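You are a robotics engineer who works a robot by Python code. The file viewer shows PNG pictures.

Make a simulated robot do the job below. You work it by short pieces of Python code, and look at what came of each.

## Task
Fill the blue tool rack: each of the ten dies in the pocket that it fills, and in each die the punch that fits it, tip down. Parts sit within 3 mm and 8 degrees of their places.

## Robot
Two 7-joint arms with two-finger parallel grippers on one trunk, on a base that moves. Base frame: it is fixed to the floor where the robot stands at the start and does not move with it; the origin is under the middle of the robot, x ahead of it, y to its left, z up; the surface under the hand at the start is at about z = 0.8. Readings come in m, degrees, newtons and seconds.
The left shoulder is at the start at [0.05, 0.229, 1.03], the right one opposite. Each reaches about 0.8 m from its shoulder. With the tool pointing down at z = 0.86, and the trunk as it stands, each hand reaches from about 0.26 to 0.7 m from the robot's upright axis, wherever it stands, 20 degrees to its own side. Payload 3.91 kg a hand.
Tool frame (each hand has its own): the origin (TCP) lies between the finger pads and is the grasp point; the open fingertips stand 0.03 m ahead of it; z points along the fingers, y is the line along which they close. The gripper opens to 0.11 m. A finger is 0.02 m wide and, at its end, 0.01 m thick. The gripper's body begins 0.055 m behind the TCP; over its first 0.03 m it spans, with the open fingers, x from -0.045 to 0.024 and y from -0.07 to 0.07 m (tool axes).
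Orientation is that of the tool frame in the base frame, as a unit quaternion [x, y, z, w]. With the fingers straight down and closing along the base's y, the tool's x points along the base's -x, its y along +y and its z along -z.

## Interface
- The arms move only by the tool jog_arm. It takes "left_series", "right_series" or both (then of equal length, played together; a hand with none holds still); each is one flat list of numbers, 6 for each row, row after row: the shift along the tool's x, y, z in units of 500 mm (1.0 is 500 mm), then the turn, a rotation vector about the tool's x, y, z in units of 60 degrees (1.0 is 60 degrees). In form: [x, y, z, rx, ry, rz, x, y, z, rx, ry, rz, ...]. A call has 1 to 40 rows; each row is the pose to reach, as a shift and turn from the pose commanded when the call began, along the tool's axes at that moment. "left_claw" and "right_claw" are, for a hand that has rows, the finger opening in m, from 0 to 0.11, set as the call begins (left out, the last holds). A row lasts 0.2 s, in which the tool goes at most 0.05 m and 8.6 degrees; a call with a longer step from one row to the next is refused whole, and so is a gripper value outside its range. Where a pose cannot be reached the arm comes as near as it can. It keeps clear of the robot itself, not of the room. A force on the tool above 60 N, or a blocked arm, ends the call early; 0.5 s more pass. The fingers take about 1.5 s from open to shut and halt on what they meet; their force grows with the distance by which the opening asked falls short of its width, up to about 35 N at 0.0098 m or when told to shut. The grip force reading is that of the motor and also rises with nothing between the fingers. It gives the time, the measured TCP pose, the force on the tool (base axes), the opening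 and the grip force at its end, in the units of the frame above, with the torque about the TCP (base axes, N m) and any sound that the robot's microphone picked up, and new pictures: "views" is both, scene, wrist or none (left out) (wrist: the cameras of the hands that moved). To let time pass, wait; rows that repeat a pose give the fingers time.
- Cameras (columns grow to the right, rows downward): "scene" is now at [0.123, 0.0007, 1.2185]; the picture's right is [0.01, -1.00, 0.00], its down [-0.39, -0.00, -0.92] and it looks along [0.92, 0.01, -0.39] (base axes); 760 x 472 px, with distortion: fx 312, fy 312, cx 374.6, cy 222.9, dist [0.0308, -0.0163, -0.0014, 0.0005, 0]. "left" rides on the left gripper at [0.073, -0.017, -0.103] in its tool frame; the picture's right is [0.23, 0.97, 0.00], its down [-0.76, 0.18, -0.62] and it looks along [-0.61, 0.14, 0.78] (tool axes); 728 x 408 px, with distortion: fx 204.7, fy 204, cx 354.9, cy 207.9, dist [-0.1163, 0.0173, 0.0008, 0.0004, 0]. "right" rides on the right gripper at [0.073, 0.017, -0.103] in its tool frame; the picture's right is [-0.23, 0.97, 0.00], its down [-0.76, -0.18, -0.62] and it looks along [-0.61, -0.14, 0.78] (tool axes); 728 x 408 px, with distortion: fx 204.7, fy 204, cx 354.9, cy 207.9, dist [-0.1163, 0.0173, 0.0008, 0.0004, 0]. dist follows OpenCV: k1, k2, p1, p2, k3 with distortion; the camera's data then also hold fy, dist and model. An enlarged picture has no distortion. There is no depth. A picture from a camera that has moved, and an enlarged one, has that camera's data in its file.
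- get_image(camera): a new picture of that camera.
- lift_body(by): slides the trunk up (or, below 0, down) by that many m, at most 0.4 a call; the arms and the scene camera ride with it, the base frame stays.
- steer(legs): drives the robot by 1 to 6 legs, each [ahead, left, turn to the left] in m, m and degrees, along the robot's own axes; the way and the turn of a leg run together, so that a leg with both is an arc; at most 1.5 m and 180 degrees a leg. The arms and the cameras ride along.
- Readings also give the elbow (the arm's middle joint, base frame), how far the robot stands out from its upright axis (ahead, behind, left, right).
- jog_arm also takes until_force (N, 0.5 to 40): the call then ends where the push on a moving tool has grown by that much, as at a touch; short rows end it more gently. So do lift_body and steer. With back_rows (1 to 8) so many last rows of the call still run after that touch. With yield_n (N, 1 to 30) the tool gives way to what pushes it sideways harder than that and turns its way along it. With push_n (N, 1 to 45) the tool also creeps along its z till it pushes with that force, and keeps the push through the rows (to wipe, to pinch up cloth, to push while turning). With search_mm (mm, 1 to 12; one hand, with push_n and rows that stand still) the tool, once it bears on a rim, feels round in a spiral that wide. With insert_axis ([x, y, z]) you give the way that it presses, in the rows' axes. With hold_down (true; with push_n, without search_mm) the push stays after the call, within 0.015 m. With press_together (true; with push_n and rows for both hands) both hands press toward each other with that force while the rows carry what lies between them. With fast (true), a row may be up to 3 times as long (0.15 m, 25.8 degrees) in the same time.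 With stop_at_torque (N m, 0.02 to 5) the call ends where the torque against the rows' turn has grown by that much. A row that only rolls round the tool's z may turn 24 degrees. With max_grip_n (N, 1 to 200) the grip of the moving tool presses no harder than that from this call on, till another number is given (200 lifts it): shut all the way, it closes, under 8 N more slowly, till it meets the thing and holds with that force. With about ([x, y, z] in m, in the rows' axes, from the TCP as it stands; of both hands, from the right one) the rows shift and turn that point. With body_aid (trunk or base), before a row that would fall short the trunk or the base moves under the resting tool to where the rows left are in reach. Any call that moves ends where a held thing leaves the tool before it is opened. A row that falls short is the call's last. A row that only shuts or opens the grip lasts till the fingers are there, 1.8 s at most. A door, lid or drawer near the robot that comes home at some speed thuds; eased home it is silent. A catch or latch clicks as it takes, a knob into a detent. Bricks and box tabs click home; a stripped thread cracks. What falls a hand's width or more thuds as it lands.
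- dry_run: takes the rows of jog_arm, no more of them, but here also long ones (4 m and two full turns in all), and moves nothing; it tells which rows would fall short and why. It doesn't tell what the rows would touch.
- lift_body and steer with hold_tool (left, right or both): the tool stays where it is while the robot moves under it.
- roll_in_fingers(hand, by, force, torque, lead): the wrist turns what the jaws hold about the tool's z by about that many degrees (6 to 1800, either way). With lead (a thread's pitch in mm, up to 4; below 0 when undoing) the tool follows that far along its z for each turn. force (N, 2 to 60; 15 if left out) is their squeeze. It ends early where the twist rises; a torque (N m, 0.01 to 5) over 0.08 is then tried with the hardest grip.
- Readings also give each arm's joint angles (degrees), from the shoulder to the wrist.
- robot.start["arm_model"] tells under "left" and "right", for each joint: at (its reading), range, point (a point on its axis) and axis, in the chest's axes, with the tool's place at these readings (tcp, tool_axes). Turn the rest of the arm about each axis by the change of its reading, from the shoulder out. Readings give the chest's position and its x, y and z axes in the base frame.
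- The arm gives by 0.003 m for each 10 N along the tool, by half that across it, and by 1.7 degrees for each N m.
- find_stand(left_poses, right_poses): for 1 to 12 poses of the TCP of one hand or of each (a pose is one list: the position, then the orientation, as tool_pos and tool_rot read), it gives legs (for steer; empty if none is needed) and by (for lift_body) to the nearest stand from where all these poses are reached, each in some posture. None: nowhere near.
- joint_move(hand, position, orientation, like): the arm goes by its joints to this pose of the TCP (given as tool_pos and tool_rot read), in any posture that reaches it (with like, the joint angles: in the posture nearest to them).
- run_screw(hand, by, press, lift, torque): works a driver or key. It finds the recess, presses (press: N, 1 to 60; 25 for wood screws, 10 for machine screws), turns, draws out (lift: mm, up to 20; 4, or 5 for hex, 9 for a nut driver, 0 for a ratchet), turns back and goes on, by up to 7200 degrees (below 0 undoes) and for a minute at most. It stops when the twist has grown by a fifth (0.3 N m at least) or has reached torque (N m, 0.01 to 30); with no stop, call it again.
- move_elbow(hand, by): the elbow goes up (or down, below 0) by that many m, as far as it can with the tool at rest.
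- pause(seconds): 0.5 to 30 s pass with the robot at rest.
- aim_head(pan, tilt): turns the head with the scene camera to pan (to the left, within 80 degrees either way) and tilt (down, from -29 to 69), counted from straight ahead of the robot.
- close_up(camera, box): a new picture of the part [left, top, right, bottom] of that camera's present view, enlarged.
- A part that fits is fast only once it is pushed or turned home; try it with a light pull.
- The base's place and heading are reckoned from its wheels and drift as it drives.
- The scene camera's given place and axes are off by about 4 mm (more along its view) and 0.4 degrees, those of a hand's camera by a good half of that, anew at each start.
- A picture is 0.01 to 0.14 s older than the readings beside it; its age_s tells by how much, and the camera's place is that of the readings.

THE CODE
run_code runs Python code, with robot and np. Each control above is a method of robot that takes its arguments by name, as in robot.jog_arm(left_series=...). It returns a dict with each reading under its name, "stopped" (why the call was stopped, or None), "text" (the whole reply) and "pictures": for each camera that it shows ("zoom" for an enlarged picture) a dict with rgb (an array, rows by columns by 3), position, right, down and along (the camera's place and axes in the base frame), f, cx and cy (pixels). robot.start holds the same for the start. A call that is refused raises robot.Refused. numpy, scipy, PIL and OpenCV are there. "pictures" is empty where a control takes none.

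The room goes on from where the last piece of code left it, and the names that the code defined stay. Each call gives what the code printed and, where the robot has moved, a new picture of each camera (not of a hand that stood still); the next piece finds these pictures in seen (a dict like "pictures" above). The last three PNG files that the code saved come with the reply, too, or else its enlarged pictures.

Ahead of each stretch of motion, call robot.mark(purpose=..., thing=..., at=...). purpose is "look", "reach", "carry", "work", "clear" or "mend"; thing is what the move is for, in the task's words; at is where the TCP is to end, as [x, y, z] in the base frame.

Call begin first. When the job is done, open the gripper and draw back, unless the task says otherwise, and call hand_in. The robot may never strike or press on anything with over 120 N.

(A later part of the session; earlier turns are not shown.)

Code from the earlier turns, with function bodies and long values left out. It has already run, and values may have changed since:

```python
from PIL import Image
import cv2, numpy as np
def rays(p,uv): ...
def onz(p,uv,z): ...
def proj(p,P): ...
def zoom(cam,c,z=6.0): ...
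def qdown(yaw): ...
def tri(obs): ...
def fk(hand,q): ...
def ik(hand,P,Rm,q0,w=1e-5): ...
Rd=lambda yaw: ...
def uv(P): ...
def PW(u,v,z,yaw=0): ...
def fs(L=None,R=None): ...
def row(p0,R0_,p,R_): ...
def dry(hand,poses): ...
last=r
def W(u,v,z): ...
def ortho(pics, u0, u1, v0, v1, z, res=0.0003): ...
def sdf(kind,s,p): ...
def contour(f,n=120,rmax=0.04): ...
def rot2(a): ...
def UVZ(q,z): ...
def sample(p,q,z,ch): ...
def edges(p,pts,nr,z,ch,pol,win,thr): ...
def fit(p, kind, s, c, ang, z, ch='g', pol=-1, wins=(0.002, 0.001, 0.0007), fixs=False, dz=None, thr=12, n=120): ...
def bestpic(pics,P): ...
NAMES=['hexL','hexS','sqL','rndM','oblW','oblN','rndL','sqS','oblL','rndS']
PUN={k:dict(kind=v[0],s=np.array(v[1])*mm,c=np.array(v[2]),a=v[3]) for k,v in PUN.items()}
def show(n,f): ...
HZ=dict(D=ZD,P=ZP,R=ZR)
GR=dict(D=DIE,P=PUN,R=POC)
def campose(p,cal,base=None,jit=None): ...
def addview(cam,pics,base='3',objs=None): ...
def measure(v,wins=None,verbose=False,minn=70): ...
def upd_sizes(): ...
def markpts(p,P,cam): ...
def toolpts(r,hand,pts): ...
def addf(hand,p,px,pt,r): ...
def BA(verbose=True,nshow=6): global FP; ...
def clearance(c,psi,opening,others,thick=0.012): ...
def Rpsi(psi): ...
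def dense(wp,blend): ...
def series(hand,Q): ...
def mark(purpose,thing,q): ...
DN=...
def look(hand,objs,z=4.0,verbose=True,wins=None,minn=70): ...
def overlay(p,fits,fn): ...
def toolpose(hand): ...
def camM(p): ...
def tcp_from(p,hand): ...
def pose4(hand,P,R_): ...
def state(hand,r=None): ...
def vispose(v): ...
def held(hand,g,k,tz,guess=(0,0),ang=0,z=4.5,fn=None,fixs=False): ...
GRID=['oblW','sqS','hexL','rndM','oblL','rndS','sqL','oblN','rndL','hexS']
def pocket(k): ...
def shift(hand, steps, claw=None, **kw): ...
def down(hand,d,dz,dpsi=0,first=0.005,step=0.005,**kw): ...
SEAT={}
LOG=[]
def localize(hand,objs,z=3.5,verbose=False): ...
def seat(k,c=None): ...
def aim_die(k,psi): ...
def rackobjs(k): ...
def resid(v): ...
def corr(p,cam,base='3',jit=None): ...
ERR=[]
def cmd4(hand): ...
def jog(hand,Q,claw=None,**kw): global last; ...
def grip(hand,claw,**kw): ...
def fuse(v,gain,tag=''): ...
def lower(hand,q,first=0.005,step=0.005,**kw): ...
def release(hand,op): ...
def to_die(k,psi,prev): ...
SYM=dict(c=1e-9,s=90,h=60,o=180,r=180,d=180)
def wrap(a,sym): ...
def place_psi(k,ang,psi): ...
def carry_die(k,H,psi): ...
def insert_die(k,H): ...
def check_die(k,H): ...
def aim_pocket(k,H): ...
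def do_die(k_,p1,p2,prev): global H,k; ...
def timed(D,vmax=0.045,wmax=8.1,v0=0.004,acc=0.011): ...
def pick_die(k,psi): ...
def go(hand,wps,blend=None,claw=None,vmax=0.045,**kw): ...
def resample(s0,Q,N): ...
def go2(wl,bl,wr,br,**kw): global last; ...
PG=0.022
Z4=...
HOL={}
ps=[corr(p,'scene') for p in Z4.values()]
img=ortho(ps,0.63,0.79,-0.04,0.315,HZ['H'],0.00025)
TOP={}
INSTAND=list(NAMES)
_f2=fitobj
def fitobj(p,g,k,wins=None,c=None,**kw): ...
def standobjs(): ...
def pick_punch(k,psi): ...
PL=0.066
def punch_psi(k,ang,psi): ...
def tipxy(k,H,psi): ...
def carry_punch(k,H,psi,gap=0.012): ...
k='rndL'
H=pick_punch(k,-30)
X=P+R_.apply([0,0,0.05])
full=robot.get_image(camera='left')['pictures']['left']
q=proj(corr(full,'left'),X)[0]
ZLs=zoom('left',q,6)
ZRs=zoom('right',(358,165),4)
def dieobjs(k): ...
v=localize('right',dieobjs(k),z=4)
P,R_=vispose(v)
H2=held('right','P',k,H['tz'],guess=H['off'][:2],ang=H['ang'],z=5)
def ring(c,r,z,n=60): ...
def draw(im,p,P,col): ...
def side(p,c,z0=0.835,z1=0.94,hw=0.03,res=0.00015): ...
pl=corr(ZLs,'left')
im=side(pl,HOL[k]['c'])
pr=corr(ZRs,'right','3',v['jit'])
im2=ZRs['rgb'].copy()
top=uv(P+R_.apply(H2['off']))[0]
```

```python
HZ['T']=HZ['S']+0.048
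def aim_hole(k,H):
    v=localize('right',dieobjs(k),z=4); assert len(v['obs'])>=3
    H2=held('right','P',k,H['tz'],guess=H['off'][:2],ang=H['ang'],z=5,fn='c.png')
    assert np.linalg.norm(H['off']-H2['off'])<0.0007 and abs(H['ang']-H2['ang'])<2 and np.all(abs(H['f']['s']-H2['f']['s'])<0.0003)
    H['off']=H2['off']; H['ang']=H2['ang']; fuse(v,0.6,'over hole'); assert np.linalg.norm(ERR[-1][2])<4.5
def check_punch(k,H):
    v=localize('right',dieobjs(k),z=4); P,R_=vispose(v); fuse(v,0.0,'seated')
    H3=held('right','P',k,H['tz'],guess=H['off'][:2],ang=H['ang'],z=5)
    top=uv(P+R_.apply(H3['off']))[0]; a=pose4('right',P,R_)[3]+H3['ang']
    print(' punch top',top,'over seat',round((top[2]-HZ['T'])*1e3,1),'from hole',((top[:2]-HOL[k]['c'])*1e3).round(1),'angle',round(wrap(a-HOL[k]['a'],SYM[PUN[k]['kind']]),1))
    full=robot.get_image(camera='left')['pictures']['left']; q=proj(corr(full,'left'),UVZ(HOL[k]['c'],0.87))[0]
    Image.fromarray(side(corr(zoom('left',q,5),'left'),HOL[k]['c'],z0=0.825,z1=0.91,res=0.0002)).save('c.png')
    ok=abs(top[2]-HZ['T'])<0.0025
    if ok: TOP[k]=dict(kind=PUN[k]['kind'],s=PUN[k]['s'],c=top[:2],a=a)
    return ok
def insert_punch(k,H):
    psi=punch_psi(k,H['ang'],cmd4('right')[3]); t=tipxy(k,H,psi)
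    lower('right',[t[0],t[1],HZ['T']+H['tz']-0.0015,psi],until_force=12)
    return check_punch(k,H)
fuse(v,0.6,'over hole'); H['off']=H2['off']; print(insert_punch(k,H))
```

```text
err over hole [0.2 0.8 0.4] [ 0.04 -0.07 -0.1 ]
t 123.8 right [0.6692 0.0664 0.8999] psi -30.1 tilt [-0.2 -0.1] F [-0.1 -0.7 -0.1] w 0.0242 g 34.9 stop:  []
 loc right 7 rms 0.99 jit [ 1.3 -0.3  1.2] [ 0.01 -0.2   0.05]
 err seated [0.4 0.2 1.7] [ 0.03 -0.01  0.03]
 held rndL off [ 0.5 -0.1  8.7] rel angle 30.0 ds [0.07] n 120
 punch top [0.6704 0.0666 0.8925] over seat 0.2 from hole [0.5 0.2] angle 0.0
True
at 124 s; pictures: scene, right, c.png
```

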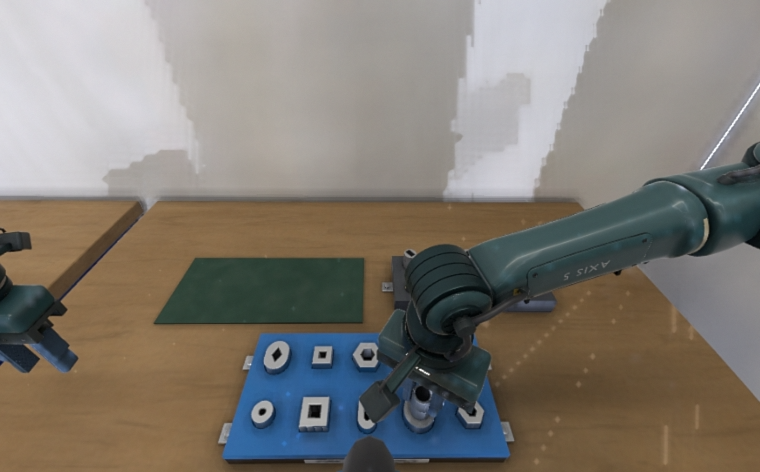

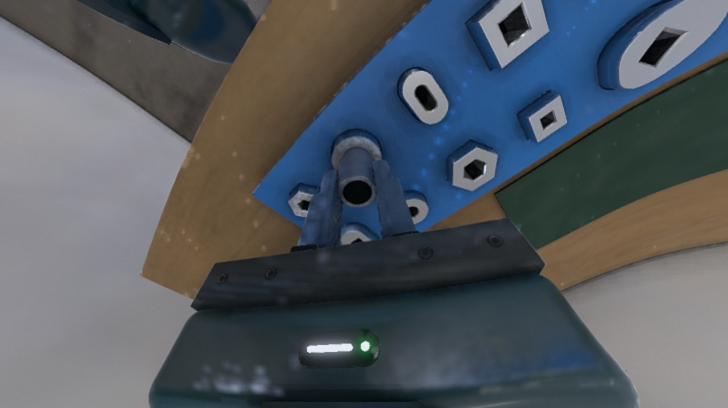

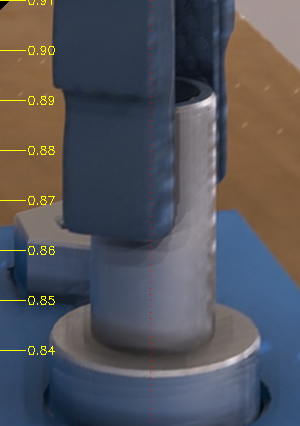

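```python
PN=dict(hexL='large hexagonal',hexS='small hexagonal',sqL='large square',rndM='medium round',oblW='diamond',oblN='slot',rndL='large round',sqS='small square',oblL='rectangular',rndS='small round')
def to_punch(k,psi,prev):
    s=cmd4('right'); c=PUN[k]['c']; mark('clear',PN[prev]+' punch',s[:3]); release('right',0.040)
    zt=0.95; mark('reach',PN[k]+' punch',[c[0],c[1],HZ['P']+0.03-PG])
    go('right',[[s[0],s[1],zt,s[3]],[c[0],c[1],zt,psi],[c[0],c[1],HZ['P']+0.03+0.014,psi]],blend=[(0.022,0.035),(0.04,0.025)])
def carry_punch(k,H,psi,gap=0.009):
    s=cmd4('right'); psi=punch_psi(k,H['ang'],psi); t=tipxy(k,H,psi); tz=H['tz']
    zc=HZ['T']+0.014+PL+tz; zh=HZ['S']+gap+PL+tz
    mark('carry',PN[k]+' punch',[t[0],t[1],HZ['T']+tz])
    go('right',[[s[0],s[1],zc,s[3]],[t[0],t[1],zc,psi],[t[0],t[1],zh,psi]],blend=[(0.025,0.035),(0.03,0.025)])
def sideview(k,fn='a.png'):
    full=robot.get_image(camera='left')['pictures']['left']; q=proj(corr(full,'left'),UVZ(HOL[k]['c'],0.865))[0]
    Image.fromarray(side(corr(zoom('left',q,6),'left'),HOL[k]['c'],z0=0.83,z1=0.90,res=0.00012)).save(fn)
k='hexS'; to_punch(k,-25,'rndL'); H=pick_punch(k,-25); carry_punch(k,H,-37); aim_hole(k,H); sideview(k)
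Image.fromarray(zoom('right',(358,160),5)['rgb']).save('b.png')
```

```text
t 124.3 right [0.6692 0.065  0.9006] psi -30.2 tilt [-0.1 -0. ] F [ 0.   0.4 -0.7] w 0.0401 g 0.1 stop:  []
t 126.7 right [0.8875 0.0556 0.9107] psi -25.2 tilt [0.  0.1] F [-0.1 -0.3 -0.5] w 0.0401 g 0.0 stop:  []
 loc right 3 rms 0.56 jit [ 1.3 -0.1  1.5] [-0.05 -0.07  0.01]
 err over punch [-0.7 -0.3 -1.1] [ 0.12 -0.08 -0.19]
 aim hexS n 120 moved [-0.1  0.1] 0.0
t 127.9 right [0.8889 0.0557 0.8757] psi -24.8 tilt [ 0.1 -0.5] F [ 0.6 -0.2  0.9] w 0.0401 g 0.1 stop:  []
t 128.6 right [0.889  0.0556 0.8757] psi -24.8 tilt [ 0.1 -0.4] F [ 1.  -0.2  0.1] w 0.0242 g 35.3 stop:  []
 loc right 1 rms 0.08 jit [ 0.4 -0.2 -0.1] [-0.02 -0.03  0.03]
 held hexS off [ 1.1 -0.   6.3] rel angle 37.8 ds [0.] n 120
 axis in tool [0.29 0.35]
t 131.4 right [ 0.6706 -0.0039  0.9258] psi -36.5 tilt [-0.1 -0.3] F [-0.3 -0.6 -2. ] w 0.0242 g 35.0 stop:  []
 loc right 6 rms 0.31 jit [1.3 0.1 0.3] [ 0.04 -0.17 -0.06]
 held hexS off [ 1.1 -0.   6.3] rel angle 37.7 ds [-0.01] n 120
 err over hole [0.2 0.3 0.4] [-0.14 -0.03  0.18]
at 131 s; pictures: scene, right, c.png, a.png, b.png
```

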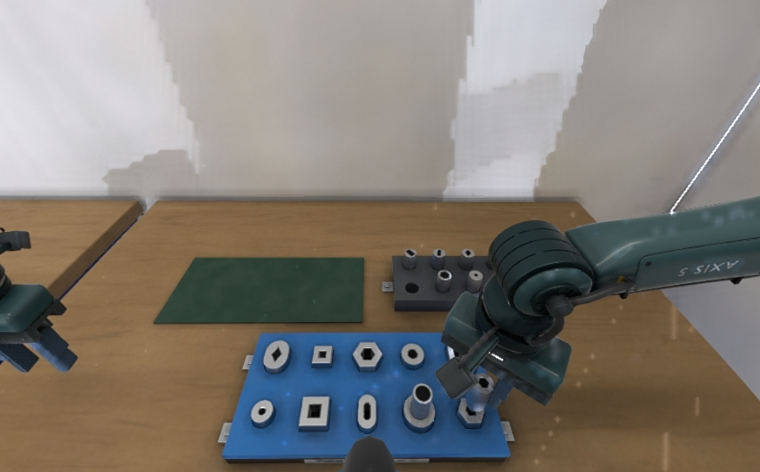

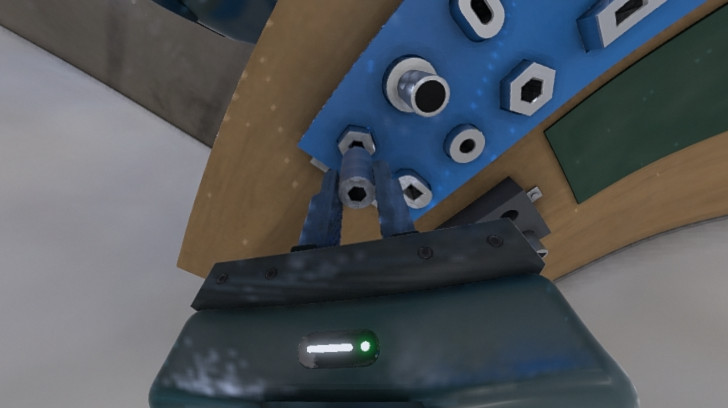

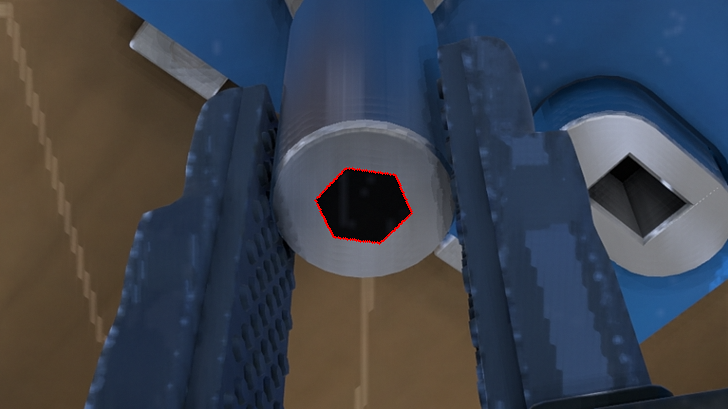

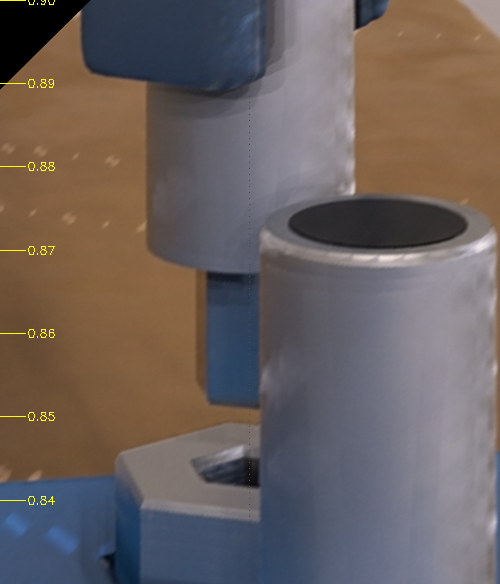

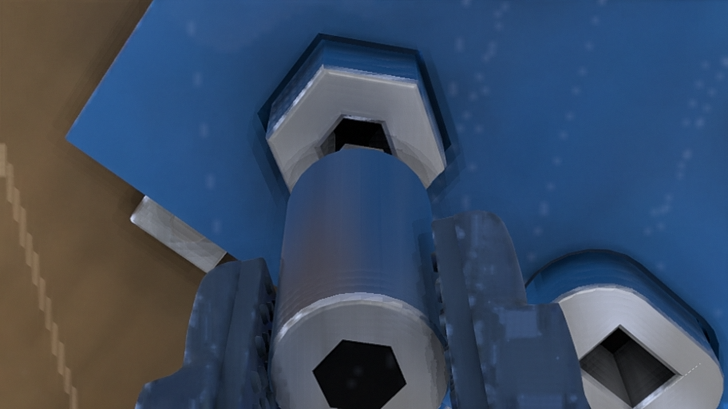

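```python
H['tz']+=0.0006; H['off']=held('right','P',k,H['tz'],guess=H['off'][:2],ang=H['ang'],z=5)['off']
print(insert_punch(k,H))
print([(uv(v['jit'][:3])[0]*1e3).round(1) for v in LOG if v['cam']=='right'])
```

```text
held hexS off [ 0.7 -0.1  6.9] rel angle 37.7 ds [0.04] n 120
t 133.1 right [ 0.6705 -0.0034  0.8993] psi -36.7 tilt [-0.1 -0.4] F [-1.2  0.3  1.2] w 0.0242 g 34.8 stop:  []
 loc right 6 rms 0.32 jit [ 1.1 -0.1  0.2] [ 0.04 -0.12  0.01]
 err seated [0.2 0.2 1.7] [-0.29  0.01  0.07]
 held hexS off [ 0.7 -0.1  6.9] rel angle 37.9 ds [0.05] n 120
 punch top [ 0.6711 -0.0031  0.8926] over seat 0.2 from hole [ 0.5 -0. ] angle 0.2
True
[array([ 0.5, -0.1, -0. ]), array([0.7, 1.1, 1.3]), array([ 0.9, -0.5,  1.4]), array([ 1.3, -0.3,  1.2]), array([ 1.3, -0.1,  1.5]), array([ 0.4, -0.2, -0.1]), array([1.3, 0.1, 0.3]), array([ 1.1, -0.1,  0.2])]
at 133 s; pictures: scene, right, c.png
```

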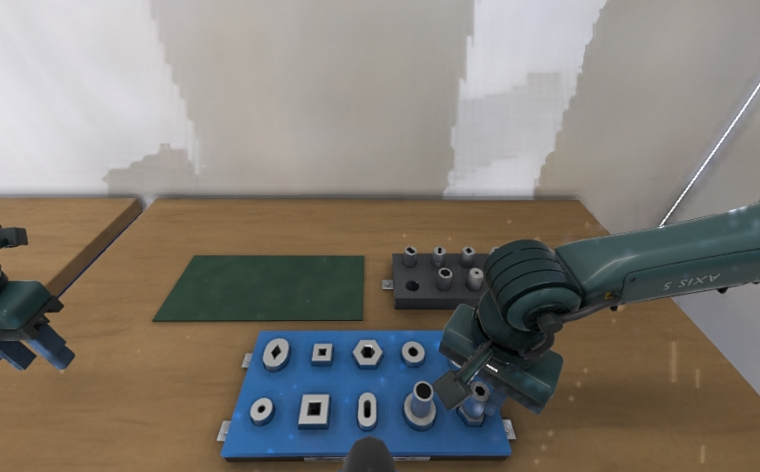

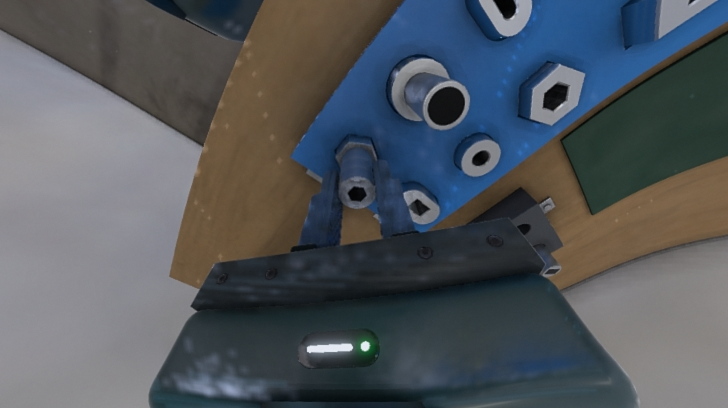

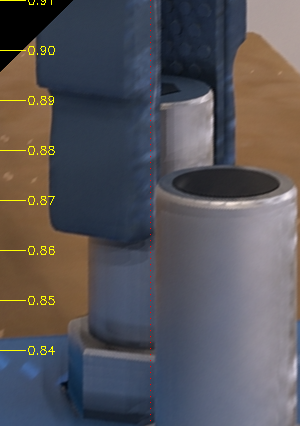

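```python
def pick_punch(k,psi):
    v=localize('right',standobjs(),z=4); fuse(v,0.6,'over punch')
    p=corr(v['pics'][v['objs'].index(('P',k))],'right','3',v['jit']); f=fitobj(p,'P',k)
    print(' aim',k,'n',f['n'],'moved',((f['c']-PUN[k]['c'])*1e3).round(1),round(f['a']-PUN[k]['a'],1),'ds',((f['s']-PUN[k]['s'])*1e3).round(2))
    assert f['n']>90 and np.linalg.norm(f['c']-PUN[k]['c'])<0.002 and np.linalg.norm(ERR[-1][2])<4.8
    c=f['c']; z0=cmd4('right')[2]; z1=HZ['P']+0.03-PG-0.0005
    jog('right',[[c[0],c[1],z0+(z1-z0)*t,psi] for t in (0.22,0.55,0.85,1)])
    grip('right',0.0); INSTAND.remove(k)
    v=localize('right',standobjs(),z=4); good=v is not None and len(v['obs'])>=2
    if good: fuse(v,0.3,'gripped'); P,R_=vispose(v)
    else: P,R_=state('right')[1:]; P=P+[0,0,0.0007]
    tz=P[2]-HZ['P']; H=held('right','P',k,tz,ang=PUN[k]['a']-psi,z=5)
    tzs=(0.103+tz)*(np.mean(PUN[k]['s'])+0.00005)/np.mean(H['f']['s'])-0.103; print(' tz',round(tz*1e3,1),'by size',round(tzs*1e3,1))
    tz=(tz+tzs)/2; H=held('right','P',k,tz,ang=PUN[k]['a']-psi,z=5); H['tz']=tz
    ax=R_.inv().apply([0,0,-1]); H['ax']=np.array([ax[0],0,1.]); print(' axis in tool',np.degrees(ax[:2]).round(2))
    assert abs(last['right_width']-0.024)<0.003
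    return H
def fetch(k_,p1,p2,prev):
    global k,H
    k=k_; to_punch(k,p1,prev); H=pick_punch(k,p1); carry_punch(k,H,p2); aim_hole(k,H); sideview(k)
    Image.fromarray(zoom('right',(358,160),5)['rgb']).save('b.png')
fetch('oblL',-10,-47,'hexS')
```

```text
t 134.0 right [ 0.67   -0.0044  0.8994] psi -36.6 tilt [-0.2 -0.3] F [-0.3  0.1  0. ] w 0.0402 g 0.1 stop:  []
t 136.8 right [0.9507 0.0547 0.9119] psi -9.9 tilt [-0.1 -0.2] F [0.2 0.1 0. ] w 0.0402 g 0.0 stop:  []
 loc right 8 rms 0.19 jit [0.3 0.2 0.8] [ 0.02 -0.07 -0.07]
 err over punch [ 1.5 -1.8 -0.6] [-0.15  0.08  0.  ]
 aim oblL n 120 moved [-0.1  0. ] 0.1 ds [0.04 0.  ]
t 138.0 right [0.9494 0.0579 0.8778] psi -10.0 tilt [-0.  -0.4] F [-1.   0.5 -0.9] w 0.0402 g 0.0 stop:  []
t 138.8 right [0.9492 0.0578 0.8776] psi -10.0 tilt [-0.  -0.4] F [-1.  -0.5  0. ] w 0.0241 g 35.3 stop:  []
 loc right 6 rms 0.21 jit [ 0.  -1.  -0.8] [ 0.17 -0.07 -0.02]
 err gripped [-0.3  0.4 -0.2] [-0.18  0.01  0.02]
 held oblL off [-0.3 -0.1  7.3] rel angle 47.9 ds [0.15 0.08] n 120
 tz 7.3 by size 6.9
 held oblL off [-0.1 -0.1  7.1] rel angle 48.0 ds [0.14 0.02] n 120
 axis in tool [0.02 0.18]
t 141.5 right [ 0.7491 -0.0007  0.9253] psi -47.5 tilt [-0.   0.2] F [ 0.   0.  -2.5] w 0.0241 g 35.6 stop:  []
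 loc right 4 rms 0.69 jit [0.9 0.3 0.5] [-0.06 -0.16 -0.11]
 held oblL off [-0.1 -0.1  7.1] rel angle 47.8 ds [0.07 0.05] n 120
 err over hole [ 0.2  1.8 -0.5] [ 0.24 -0.16 -0.21]
at 141 s; pictures: scene, right, c.png, a.png, b.png
```

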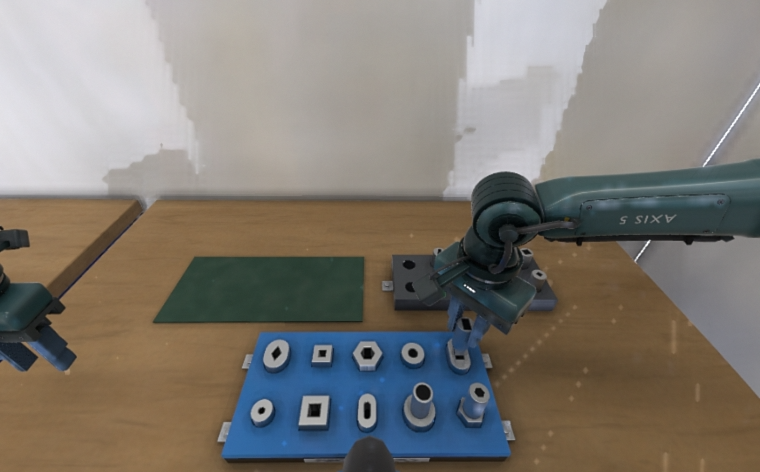

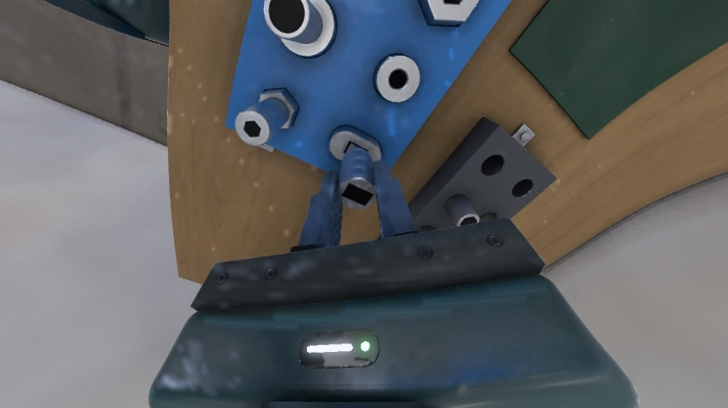

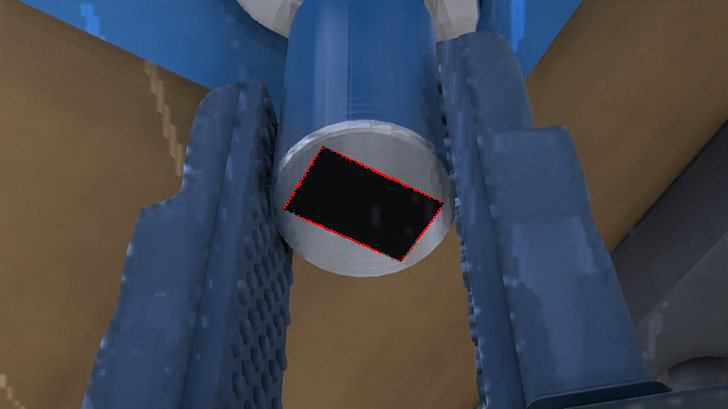

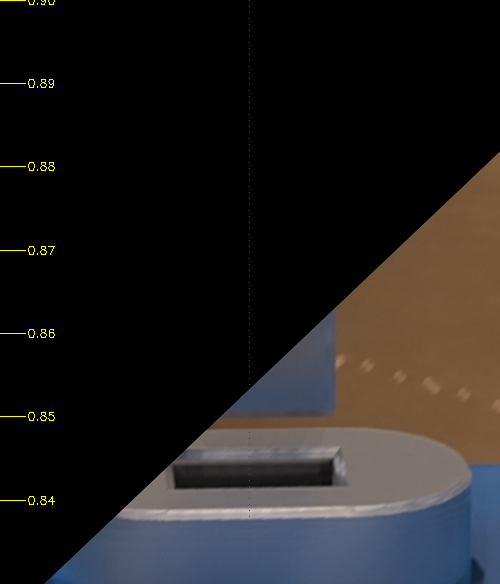

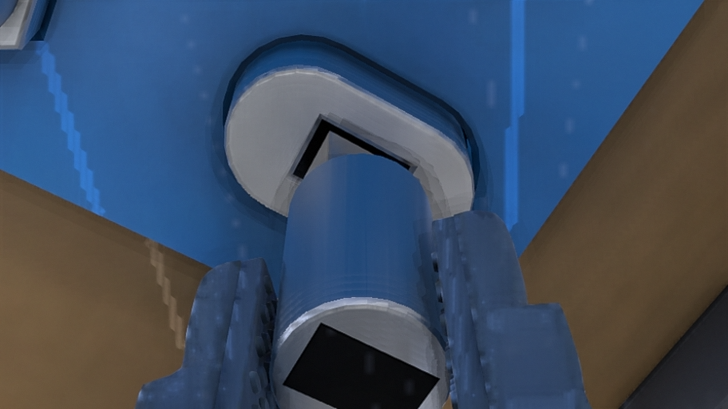

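```python
print(insert_punch(k,H))
```

```text
t 143.0 right [ 0.7491 -0.0025  0.9003] psi -47.0 tilt [-0.1 -0.2] F [-1.1 -0.3  2.5] w 0.0241 g 35.3 stop:  []
 loc right 3 rms 0.36 jit [ 1.1  0.2 -0.5] [-0.03 -0.12 -0.04]
 err seated [ 0.3 -0.   1.9] [-0.16 -0.01  0.18]
 held oblL off [-0.1 -0.1  7.1] rel angle 48.0 ds [0.13 0.04] n 120
 punch top [ 0.7503 -0.0025  0.8928] over seat 0.4 from hole [ 0.3 -0.1] angle 0.3
True
at 143 s; pictures: scene, right, c.png
```

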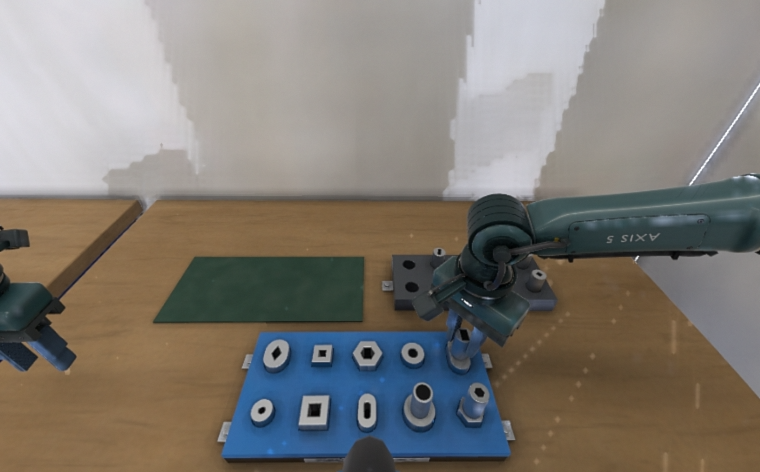

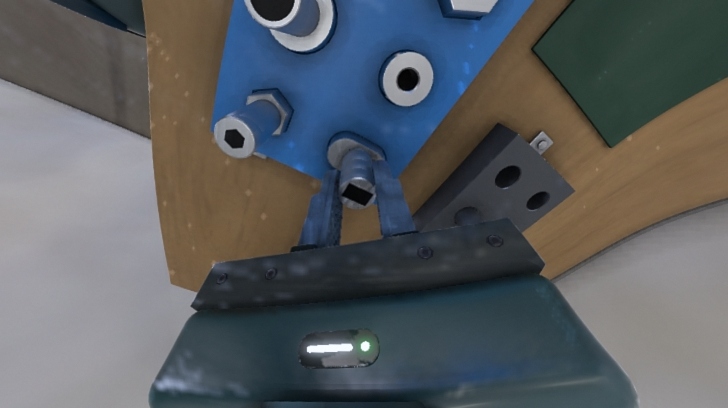

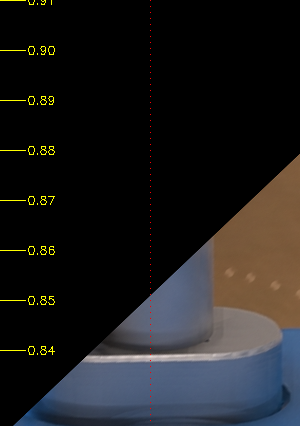

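```python
fetch('rndM',-35,-35,'oblL'); print(insert_punch(k,H))
```

```text
t 143.8 right [ 0.7491 -0.0025  0.9002] psi -47.0 tilt [-0.1 -0.2] F [ 0.3 -0.4  1.2] w 0.0405 g 0.2 stop:  []
t 146.4 right [ 0.952  -0.1163  0.9132] psi -35.0 tilt [-0.2  0.1] F [-0.3 -0.3  0.3] w 0.0405 g 0.0 stop:  []
 loc right 5 rms 0.17 jit [-0.4 -0.1  1. ] [-0.02  0.02  0.05]
 err over punch [-0.6  0.6  0.8] [0.04 0.21 0.06]
 aim rndM n 120 moved [-0.  0.] -0.0 ds [0.06]
t 147.5 right [ 0.9506 -0.1177  0.8767] psi -35.0 tilt [-0.2  0. ] F [ 0.1 -0.3 -1. ] w 0.0405 g 0.0 stop:  []
t 148.3 right [ 0.9507 -0.1176  0.8767] psi -35.0 tilt [-0.2  0. ] F [-0.   0.3  0.4] w 0.0243 g 34.9 stop:  []
 loc right 4 rms 0.12 jit [1.1 0.2 0.1] [-0.   -0.09  0.  ]
 err gripped [-0.3 -0.3 -0. ] [0.07 0.1  0.01]
 held rndM off [-0.2 -0.2  7.5] rel angle 35.0 ds [0.12] n 120
 tz 7.5 by size 6.9
 held rndM off [ 0.  -0.2  7.2] rel angle 35.0 ds [0.08] n 120
 axis in tool [-0.12 -0.  ]
t 151.3 right [0.7492 0.0673 0.9246] psi -35.0 tilt [-0.  -0.1] F [ 0.5 -0.7 -1.6] w 0.0243 g 34.8 stop:  []
 loc right 6 rms 0.22 jit [0.8 0.3 0.5] [ 0.02 -0.1  -0.01]
 held rndM off [-0.  -0.1  7.2] rel angle 35.0 ds [0.1] n 120
 err over hole [ 0.8 -0.5 -1.4] [ 0.   -0.06  0.01]
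t 152.8 right [0.7478 0.0674 0.899 ] psi -35.0 tilt [ 0.  -0.1] F [ 0.6 -1.1  4.2] w 0.0243 g 35.3 stop:  []
 loc right 4 rms 0.27 jit [1.  0.5 0.7] [ 0.02 -0.11  0.04]
 err seated [-0.3 -0.2  1.7] [-0.06 -0.1   0.03]
 held rndM off [-0.  -0.1  7.2] rel angle 34.9 ds [0.11] n 120
 punch top [0.749  0.0679 0.8925] over seat 0.2 from hole [-0.3 -0.1] angle 0.0
True
at 153 s; pictures: scene, right, a.png, b.png, c.png
```

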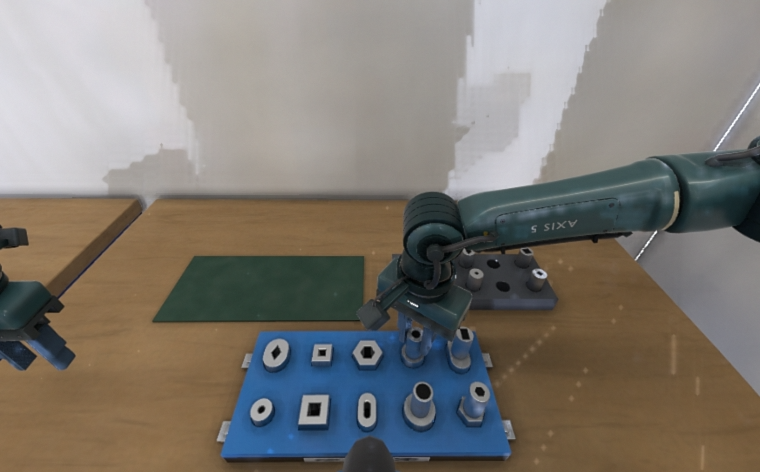

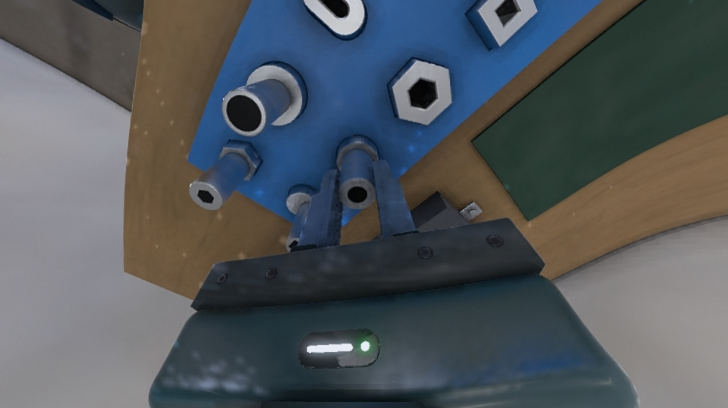

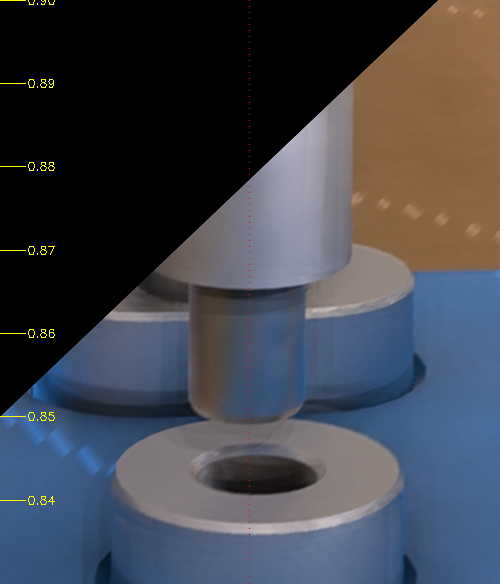

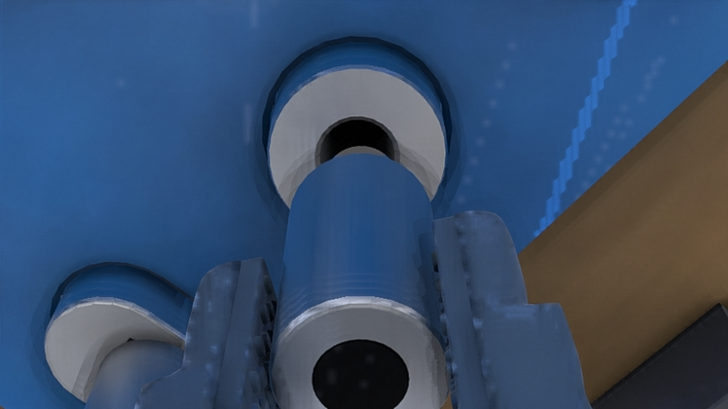

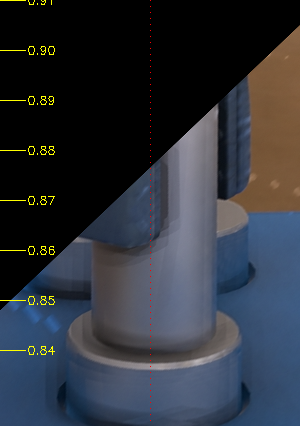

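```python
fetch('hexL',-25,-36,'rndM'); print(insert_punch(k,H))
```

```text
t 153.8 right [0.748  0.0674 0.8992] psi -35.0 tilt [-0.1 -0.1] F [ 0.1 -0.2 -0.1] w 0.04 g 0.0 stop:  []
t 156.0 right [ 0.8889 -0.0024  0.9134] psi -24.9 tilt [-0.  -0.3] F [-0.2 -0.3  0. ] w 0.04 g 0.1 stop:  []
 loc right 3 rms 0.24 jit [ 1.4 -0.   0.2] [ 0.   -0.14  0.04]
 err over punch [ 0.1 -0.1  0.3] [-0.25 -0.09  0.1 ]
 aim hexL n 120 moved [-0.1  0. ] 0.1 ds [0.04]
t 157.1 right [ 0.8892 -0.0024  0.8746] psi -24.9 tilt [-0.   0.2] F [ 0.2  0.3 -0.3] w 0.04 g 0.0 stop:  []
t 157.9 right [ 0.889  -0.0036  0.8752] psi -25.0 tilt [-0.   0.2] F [0.1 0.9 0.2] w 0.0242 g 34.7 stop:  []
 loc right 1 rms 0.27 jit [1.4 0.6 0.2] [-0.01 -0.1   0.11]
 held hexL off [ 0.2 -0.   6.5] rel angle 36.9 ds [0.06] n 120
 tz 6.5 by size 6.4
 held hexL off [ 0.2 -0.   6.4] rel angle 36.9 ds [0.05] n 120
 axis in tool [-0.08 -0.14]
t 160.0 right [0.7974 0.0868 0.9799] psi -32.4 tilt [ 0.2 -0. ] F [-0.1  0.1 -0.2] w 0.0003 g 26.6 stop: stopped in row 9 (right hand): the held thing left the tool; the commanded  []
Traceback (most recent call last):
  File "code58", line 1, in <module>
    fetch('hexL',-25,-36,'rndM'); print(insert_punch(k,H))
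    ~~~~~^^^^^^^^^^^^^^^^^^^^^^^
  File "code55", line 21, in fetch
    k=k_; to_punch(k,p1,prev); H=pick_punch(k,p1); carry_punch(k,H,p2); aim_hole(k,H); sideview(k)
                                                   ~~~~~~~~~~~^^^^^^^^
  File "code53", line 11, in carry_punch
    go('right',[[s[0],s[1],zc,s[3]],[t[0],t[1],zc,psi],[t[0],t[1],zh,psi]],blend=[(0.025,0.035),(0.03,0.025)])
    ~~^^^^^^^^^^^^^^^^^^^^^^^^^^^^^^^^^^^^^^^^^^^^^^^^^^^^^^^^^^^^^^^^^^^^^^^^^^^^^^^^^^^^^^^^^^^^^^^^^^^^^^^^
  File "code46", line 7, in go
    r=jog(hand,Q,claw,**kw); assert not r['stopped'],r['stopped']; return r
                                    ^^^^^^^^^^^^^^^^
AssertionError: stopped in row 9 (right hand): the held thing left the tool; the commanded pose is now the measured one
at 160 s; pictures: scene, right, 954_zoom.png, 957_zoom.png, 959_zoom.png
```

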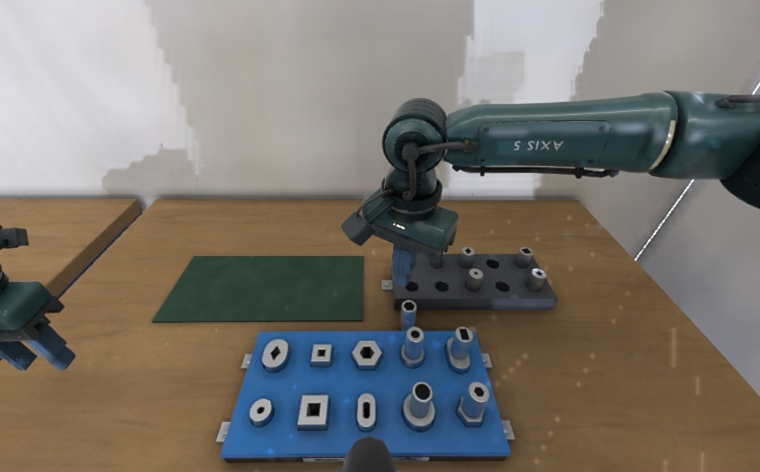

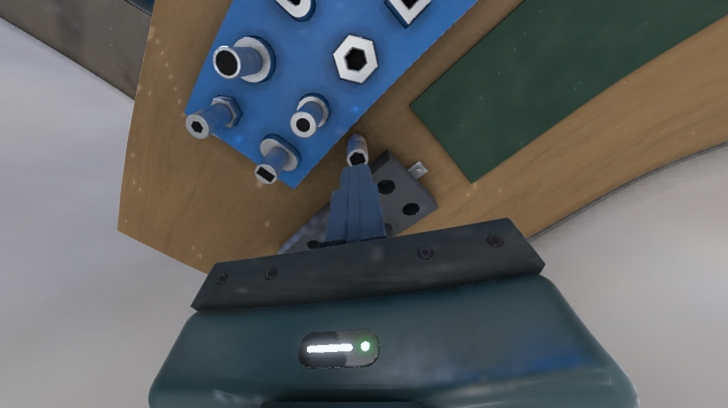

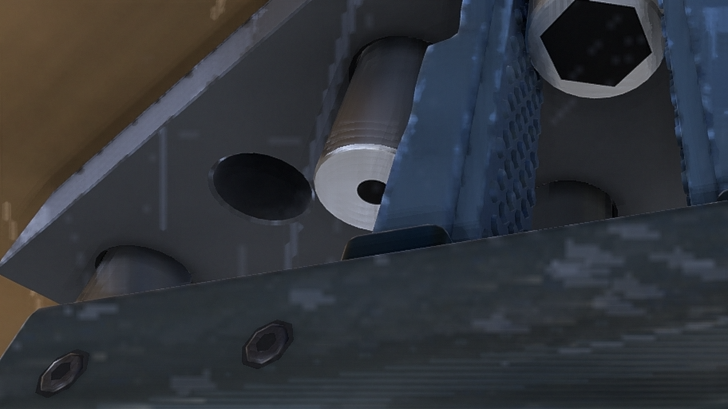

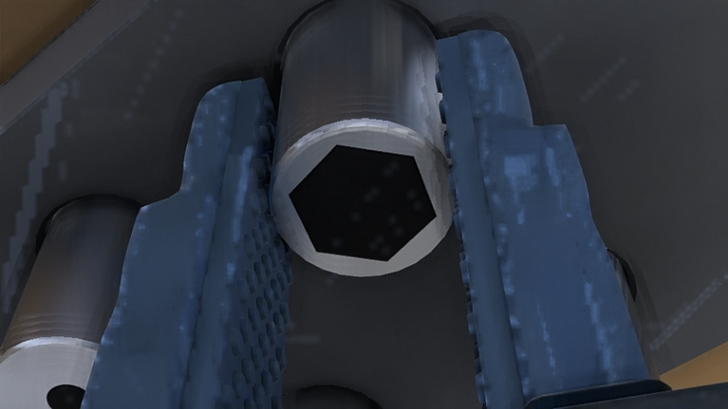

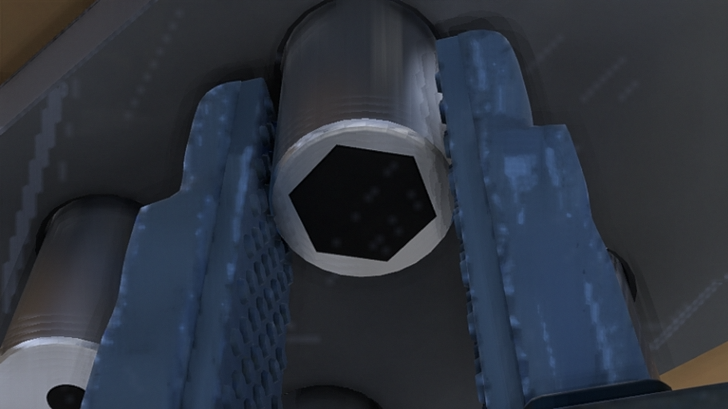

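```python
print(last['text'])
A=zoom('scene',(410,325),6); B=zoom('right',(350,145),5); 
full=robot.get_image(camera='left')['pictures']['left']; print(proj(corr(full,'left'),W(0.81,0.075,0.85)))
Image.fromarray(A['rgb']).save('a.png');Image.fromarray(B['rgb']).save('b.png'); Image.fromarray(full['rgb']).save('c.png')
```

```text
t: 160.0
left_tool_pos: [0.8542, 0.2424, 0.9283]
left_tool_rot: [0.984, -0.176, -0.003, 0.001]
left_force: [0.1, -0.1, -0.4]
left_torque: [0.02, -0.01, 0.01]
left_width: 0.0404
left_gripper_force: 0.1
left_joint angles: [118.2, 94.1, -119.1, 120.9, -91.9, 90.3, 29.2]
left_elbow: [0.6441, 0.4565, 1.118]
right_tool_pos: [0.7705, -0.2248, 0.9814]
right_tool_rot: [0.461, 0.887, 0.001, 0.002]
right_force: [-0.1, 0.1, -0.2]
right_torque: [0.01, 0.03, -0.01]
right_width: 0.0003
right_gripper_force: 26.6
right_joint angles: [104.4, 22.7, -99.6, 101.1, -77.8, 83.7, -70.6]
right_elbow: [0.5819, -0.4564, 1.1975]
right joints allow a turn about the tool's z of: [270.0, -100.0]
trunk travel left (down, up): [-0.349, 0.154]
robot x, y, heading: [0.3959, -0.0233, -22.3]
stands out: [0.474, 0.295, 0.6, 0.388]
chest position: [0.3952, -0.0235, 1.1289]
chest axes: [[0.9265, -0.3763, 0.0001], [0.3763, 0.9265, -0.0001], [-0.0001, 0.0001, 1.0]]
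head pan, tilt: [0.0, 37.9]
heard: thud
stopped in row 9 (right hand): the held thing left the tool; the commanded pose is now the measured one
[[805.5525 172.1789]]
at 160 s; pictures: a.png, b.png, c.png
```

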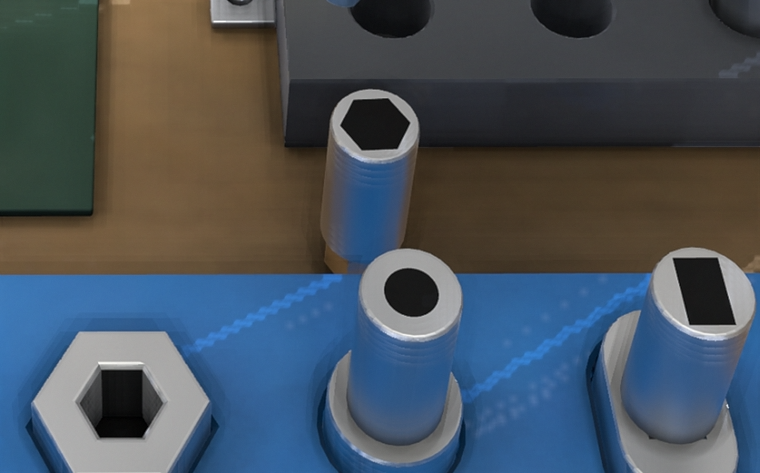

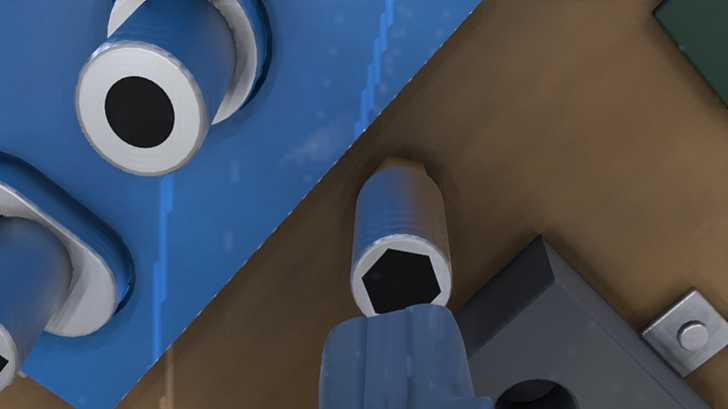

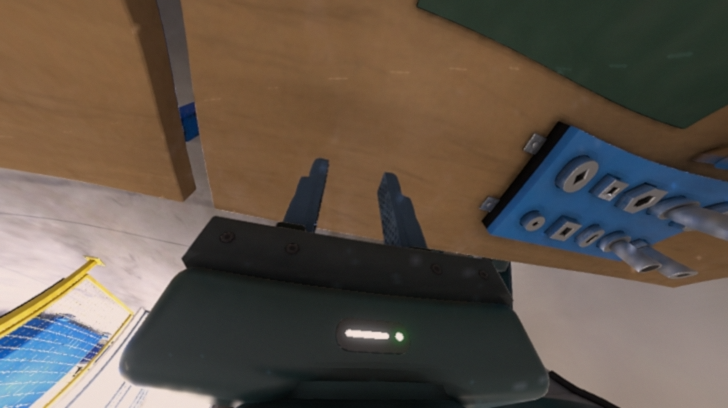

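```python
v=localize('right',dieobjs('none'),z=4); resid(v); fuse(v,0.6,'after stop')
pB=corr(B,'right','3',v['jit']); pA=corr(A,'scene')
X,e=tri([(pA,(375,124)),(pB,(401,282))]); print(uv(X),e); X=uv(X)[0]
for z in (0.8665,0.868,0.8694):
    fa=fit(pA,'h',PUN[k]['s'],uv(onz(pA,[(375,124)],z))[0][:2],2,z,pol=1); fb=fit(pB,'h',PUN[k]['s'],uv(onz(pB,[(401,282)],z))[0][:2],2,z,pol=1)
    print(z,fa['c'],round(fa['a'],1),fa['s'],fa['n'],'|',fb['c'],round(fb['a'],1),fb['s'],fb['n'])
Image.fromarray(np.hstack([side(pA,X[:2],0.78,0.885,res=0.0002),side(pB,X[:2],0.78,0.885,res=0.0002)])).save('a.png')
```

```text
loc right 6 rms 0.36 jit [1.3 0.1 0.6] [-0.05 -0.19 -0.01]
   H hexL [-0.1 -0.1] 120 [-0.2]
   S hexL [-0.1 -0. ] 118 [-0.3]
   T rndL [0.  0.3] 120 [-0.1]
   T hexS [0.1 0. ] 120 [-0.]
   T oblL [-0.  0.] 120 [-0.  -0.1]
   T rndM [0.1 0.1] 120 [-0.]
 err after stop [1.6 0.2 0.8] [ 0.02 -0.2  -0.01]
[[0.8176 0.0698 0.8669]] [0.0, 0.0]
0.8665 [0.818  0.0698] 3.7 [0.017] 120 | [0.8181 0.0693] 3.6 [0.0169] 92
0.868 [0.8169 0.07  ] 3.4 [0.017] 120 | [0.8176 0.0698] 3.6 [0.0168] 92
0.8694 [0.8158 0.0702] 3.4 [0.0169] 120 | [0.8172 0.0702] 3.6 [0.0167] 92
at 160 s; pictures: a.png
```

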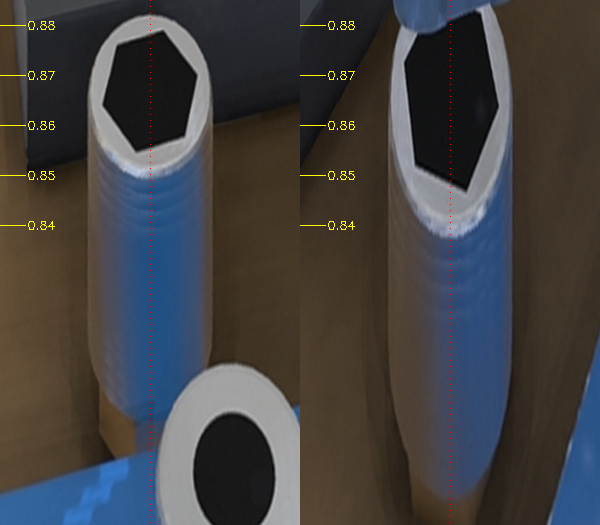

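```python
ZF=0.8665; c=np.array([0.818,0.0695]); psi=-32
mark('mend','large hexagonal punch',[c[0],c[1],ZF+0.004])
go('right',[[c[0],c[1],0.945,psi],[c[0],c[1],ZF+0.044,psi]],blend=[(0.03,0.025)],claw=0.044,vmax=0.025)
v=localize('right',dieobjs('none'),z=4); fuse(v,0.6,'over punch')
full=robot.get_image(camera='right')['pictures']['right']
p=corr(zoom('right',proj(corr(full,'right'),UVZ(c,ZF))[0],4.5),'right','3',v['jit']); f=fit(p,'h',PUN[k]['s'],c,3.6,ZF,pol=1); overlay(p,[f],'a.png'); print(f['c'],f['a'],f['s'],f['n'],last['right_width'])
```

```text
t 161.4 right [0.8157 0.0694 0.9097] psi -31.9 tilt [-0.2 -0.1] F [ 0.2 -0.4 -0.2] w 0.0437 g 0.0 stop:  []
 loc right 4 rms 0.47 jit [1.8 0.6 0.9] [-0.04 -0.16  0.01]
 err over punch [-0.3  0.5  0.2] [-0.05  0.01  0.07]
[0.8179 0.0693] 3.4768574823005856 [0.0169] 120 0.0437
at 161 s; pictures: scene, right, a.png
```

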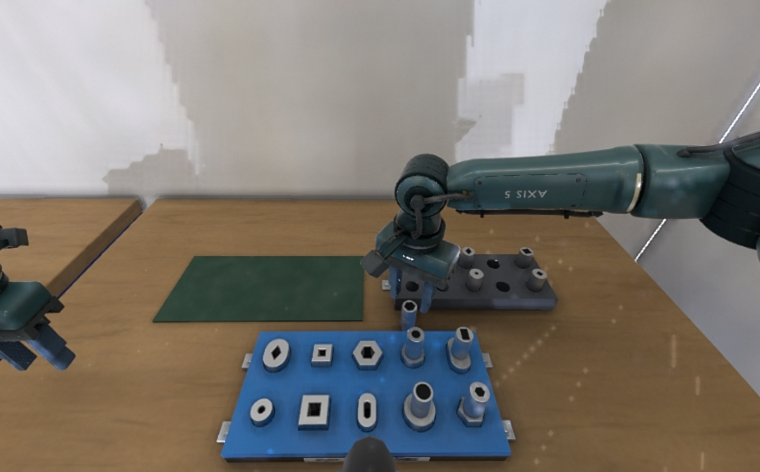

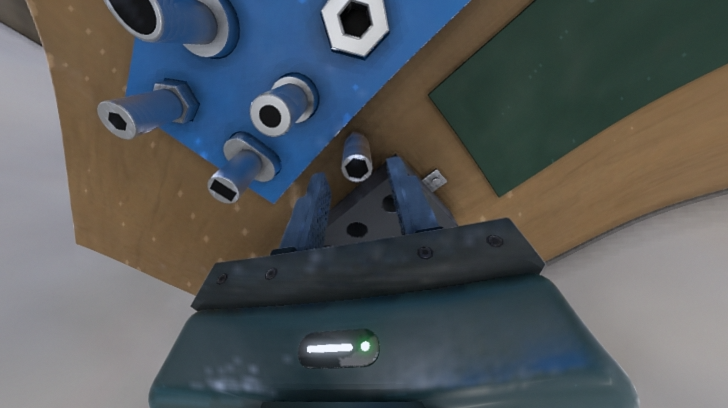

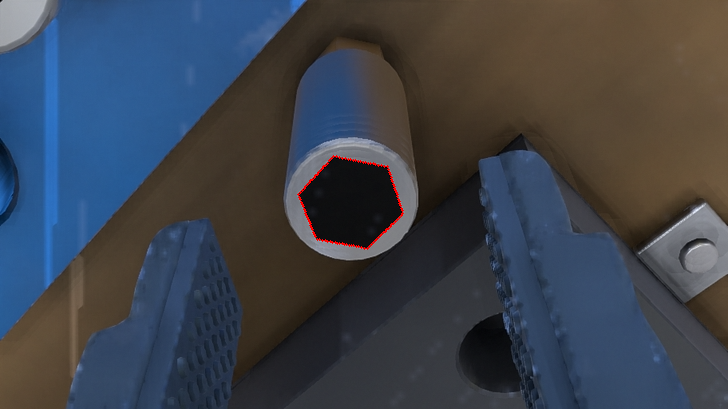

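```python
c=f['c']; z0=cmd4('right')[2]; z1=ZF+0.004
jog('right',[[c[0],c[1],z0+(z1-z0)*t,psi] for t in (0.18,0.45,0.72,0.9,1)])
grip('right',0.0)
v=localize('right',dieobjs('none'),z=4); fuse(v,0.3,'gripped'); P,R_=vispose(v)
tz=P[2]-ZF; H=held('right','P',k,tz,ang=3.5-psi,z=5)
tzs=(0.103+tz)*(np.mean(PUN[k]['s'])+0.00005)/np.mean(H['f']['s'])-0.103; print(tz,tzs)
tz=(tz+tzs)/2; H=held('right','P',k,tz,ang=3.5-psi,z=5,fn='a.png'); H['tz']=tz; ax=R_.inv().apply([0,0,-1]); H['ax']=np.array([ax[0],0,1.]); print(np.degrees(ax))
assert abs(last['right_width']-0.024)<0.002
s=cmd4('right'); p2=punch_psi(k,H['ang'],-35); t=tipxy(k,H,p2); zc=0.868+PL+tz; zh=HZ['S']+0.009+PL+tz
mark('carry',PN[k]+' punch',[t[0],t[1],HZ['T']+tz])
go('right',[[s[0],s[1],zc,s[3]],[0.80,0.125,zc,(s[3]+p2)/2],[t[0],t[1],zc,p2],[t[0],t[1],zh,p2]],blend=[(0.025,0.025),(0.025,0.025),(0.02,0.012)],vmax=0.03)
aim_hole(k,H); sideview(k); Image.fromarray(zoom('right',(358,160),5)['rgb']).save('b.png')
```

```text
t 162.6 right [0.8166 0.0678 0.8691] psi -32.0 tilt [-0.3 -0.1] F [ 0.6 -0.9 -0.3] w 0.0437 g 0.0 stop:  []
t 163.4 right [0.8167 0.068  0.8692] psi -32.0 tilt [-0.2 -0.1] F [-0.1  0.5  0.3] w 0.0247 g 35.0 stop:  []
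 loc right 2 rms 0.46 jit [0.9 0.1 0.1] [-0.03 -0.03  0.07]
 err gripped [-0.2 -1.  -1.2] [-0.07  0.17  0.09]
 held hexL off [1.1 0.2 2.8] rel angle 35.3 ds [-0.27] n 120
0.0027916312148411615 0.0048281616798279
 held hexL off [0.3 0.1 3.8] rel angle 35.3 ds [-0.09] n 120
[-0.1046  0.1509 57.2955]
t 165.4 right [0.7466 0.138  0.9227] psi -34.7 tilt [ 0.1 -0.2] F [ 0.   1.  -1.7] w 0.024 g 34.8 stop:  []
 loc right 8 rms 0.53 jit [1.1 0.2 0.8] [-0.01 -0.16  0.14]
 held hexL off [0.3 0.1 3.8] rel angle 35.5 ds [-0.06] n 120
 err over hole [-0.1  0.7  0.4] [-0.11 -0.23 -0.01]
at 165 s; pictures: scene, right, c.png, a.png, b.png
```

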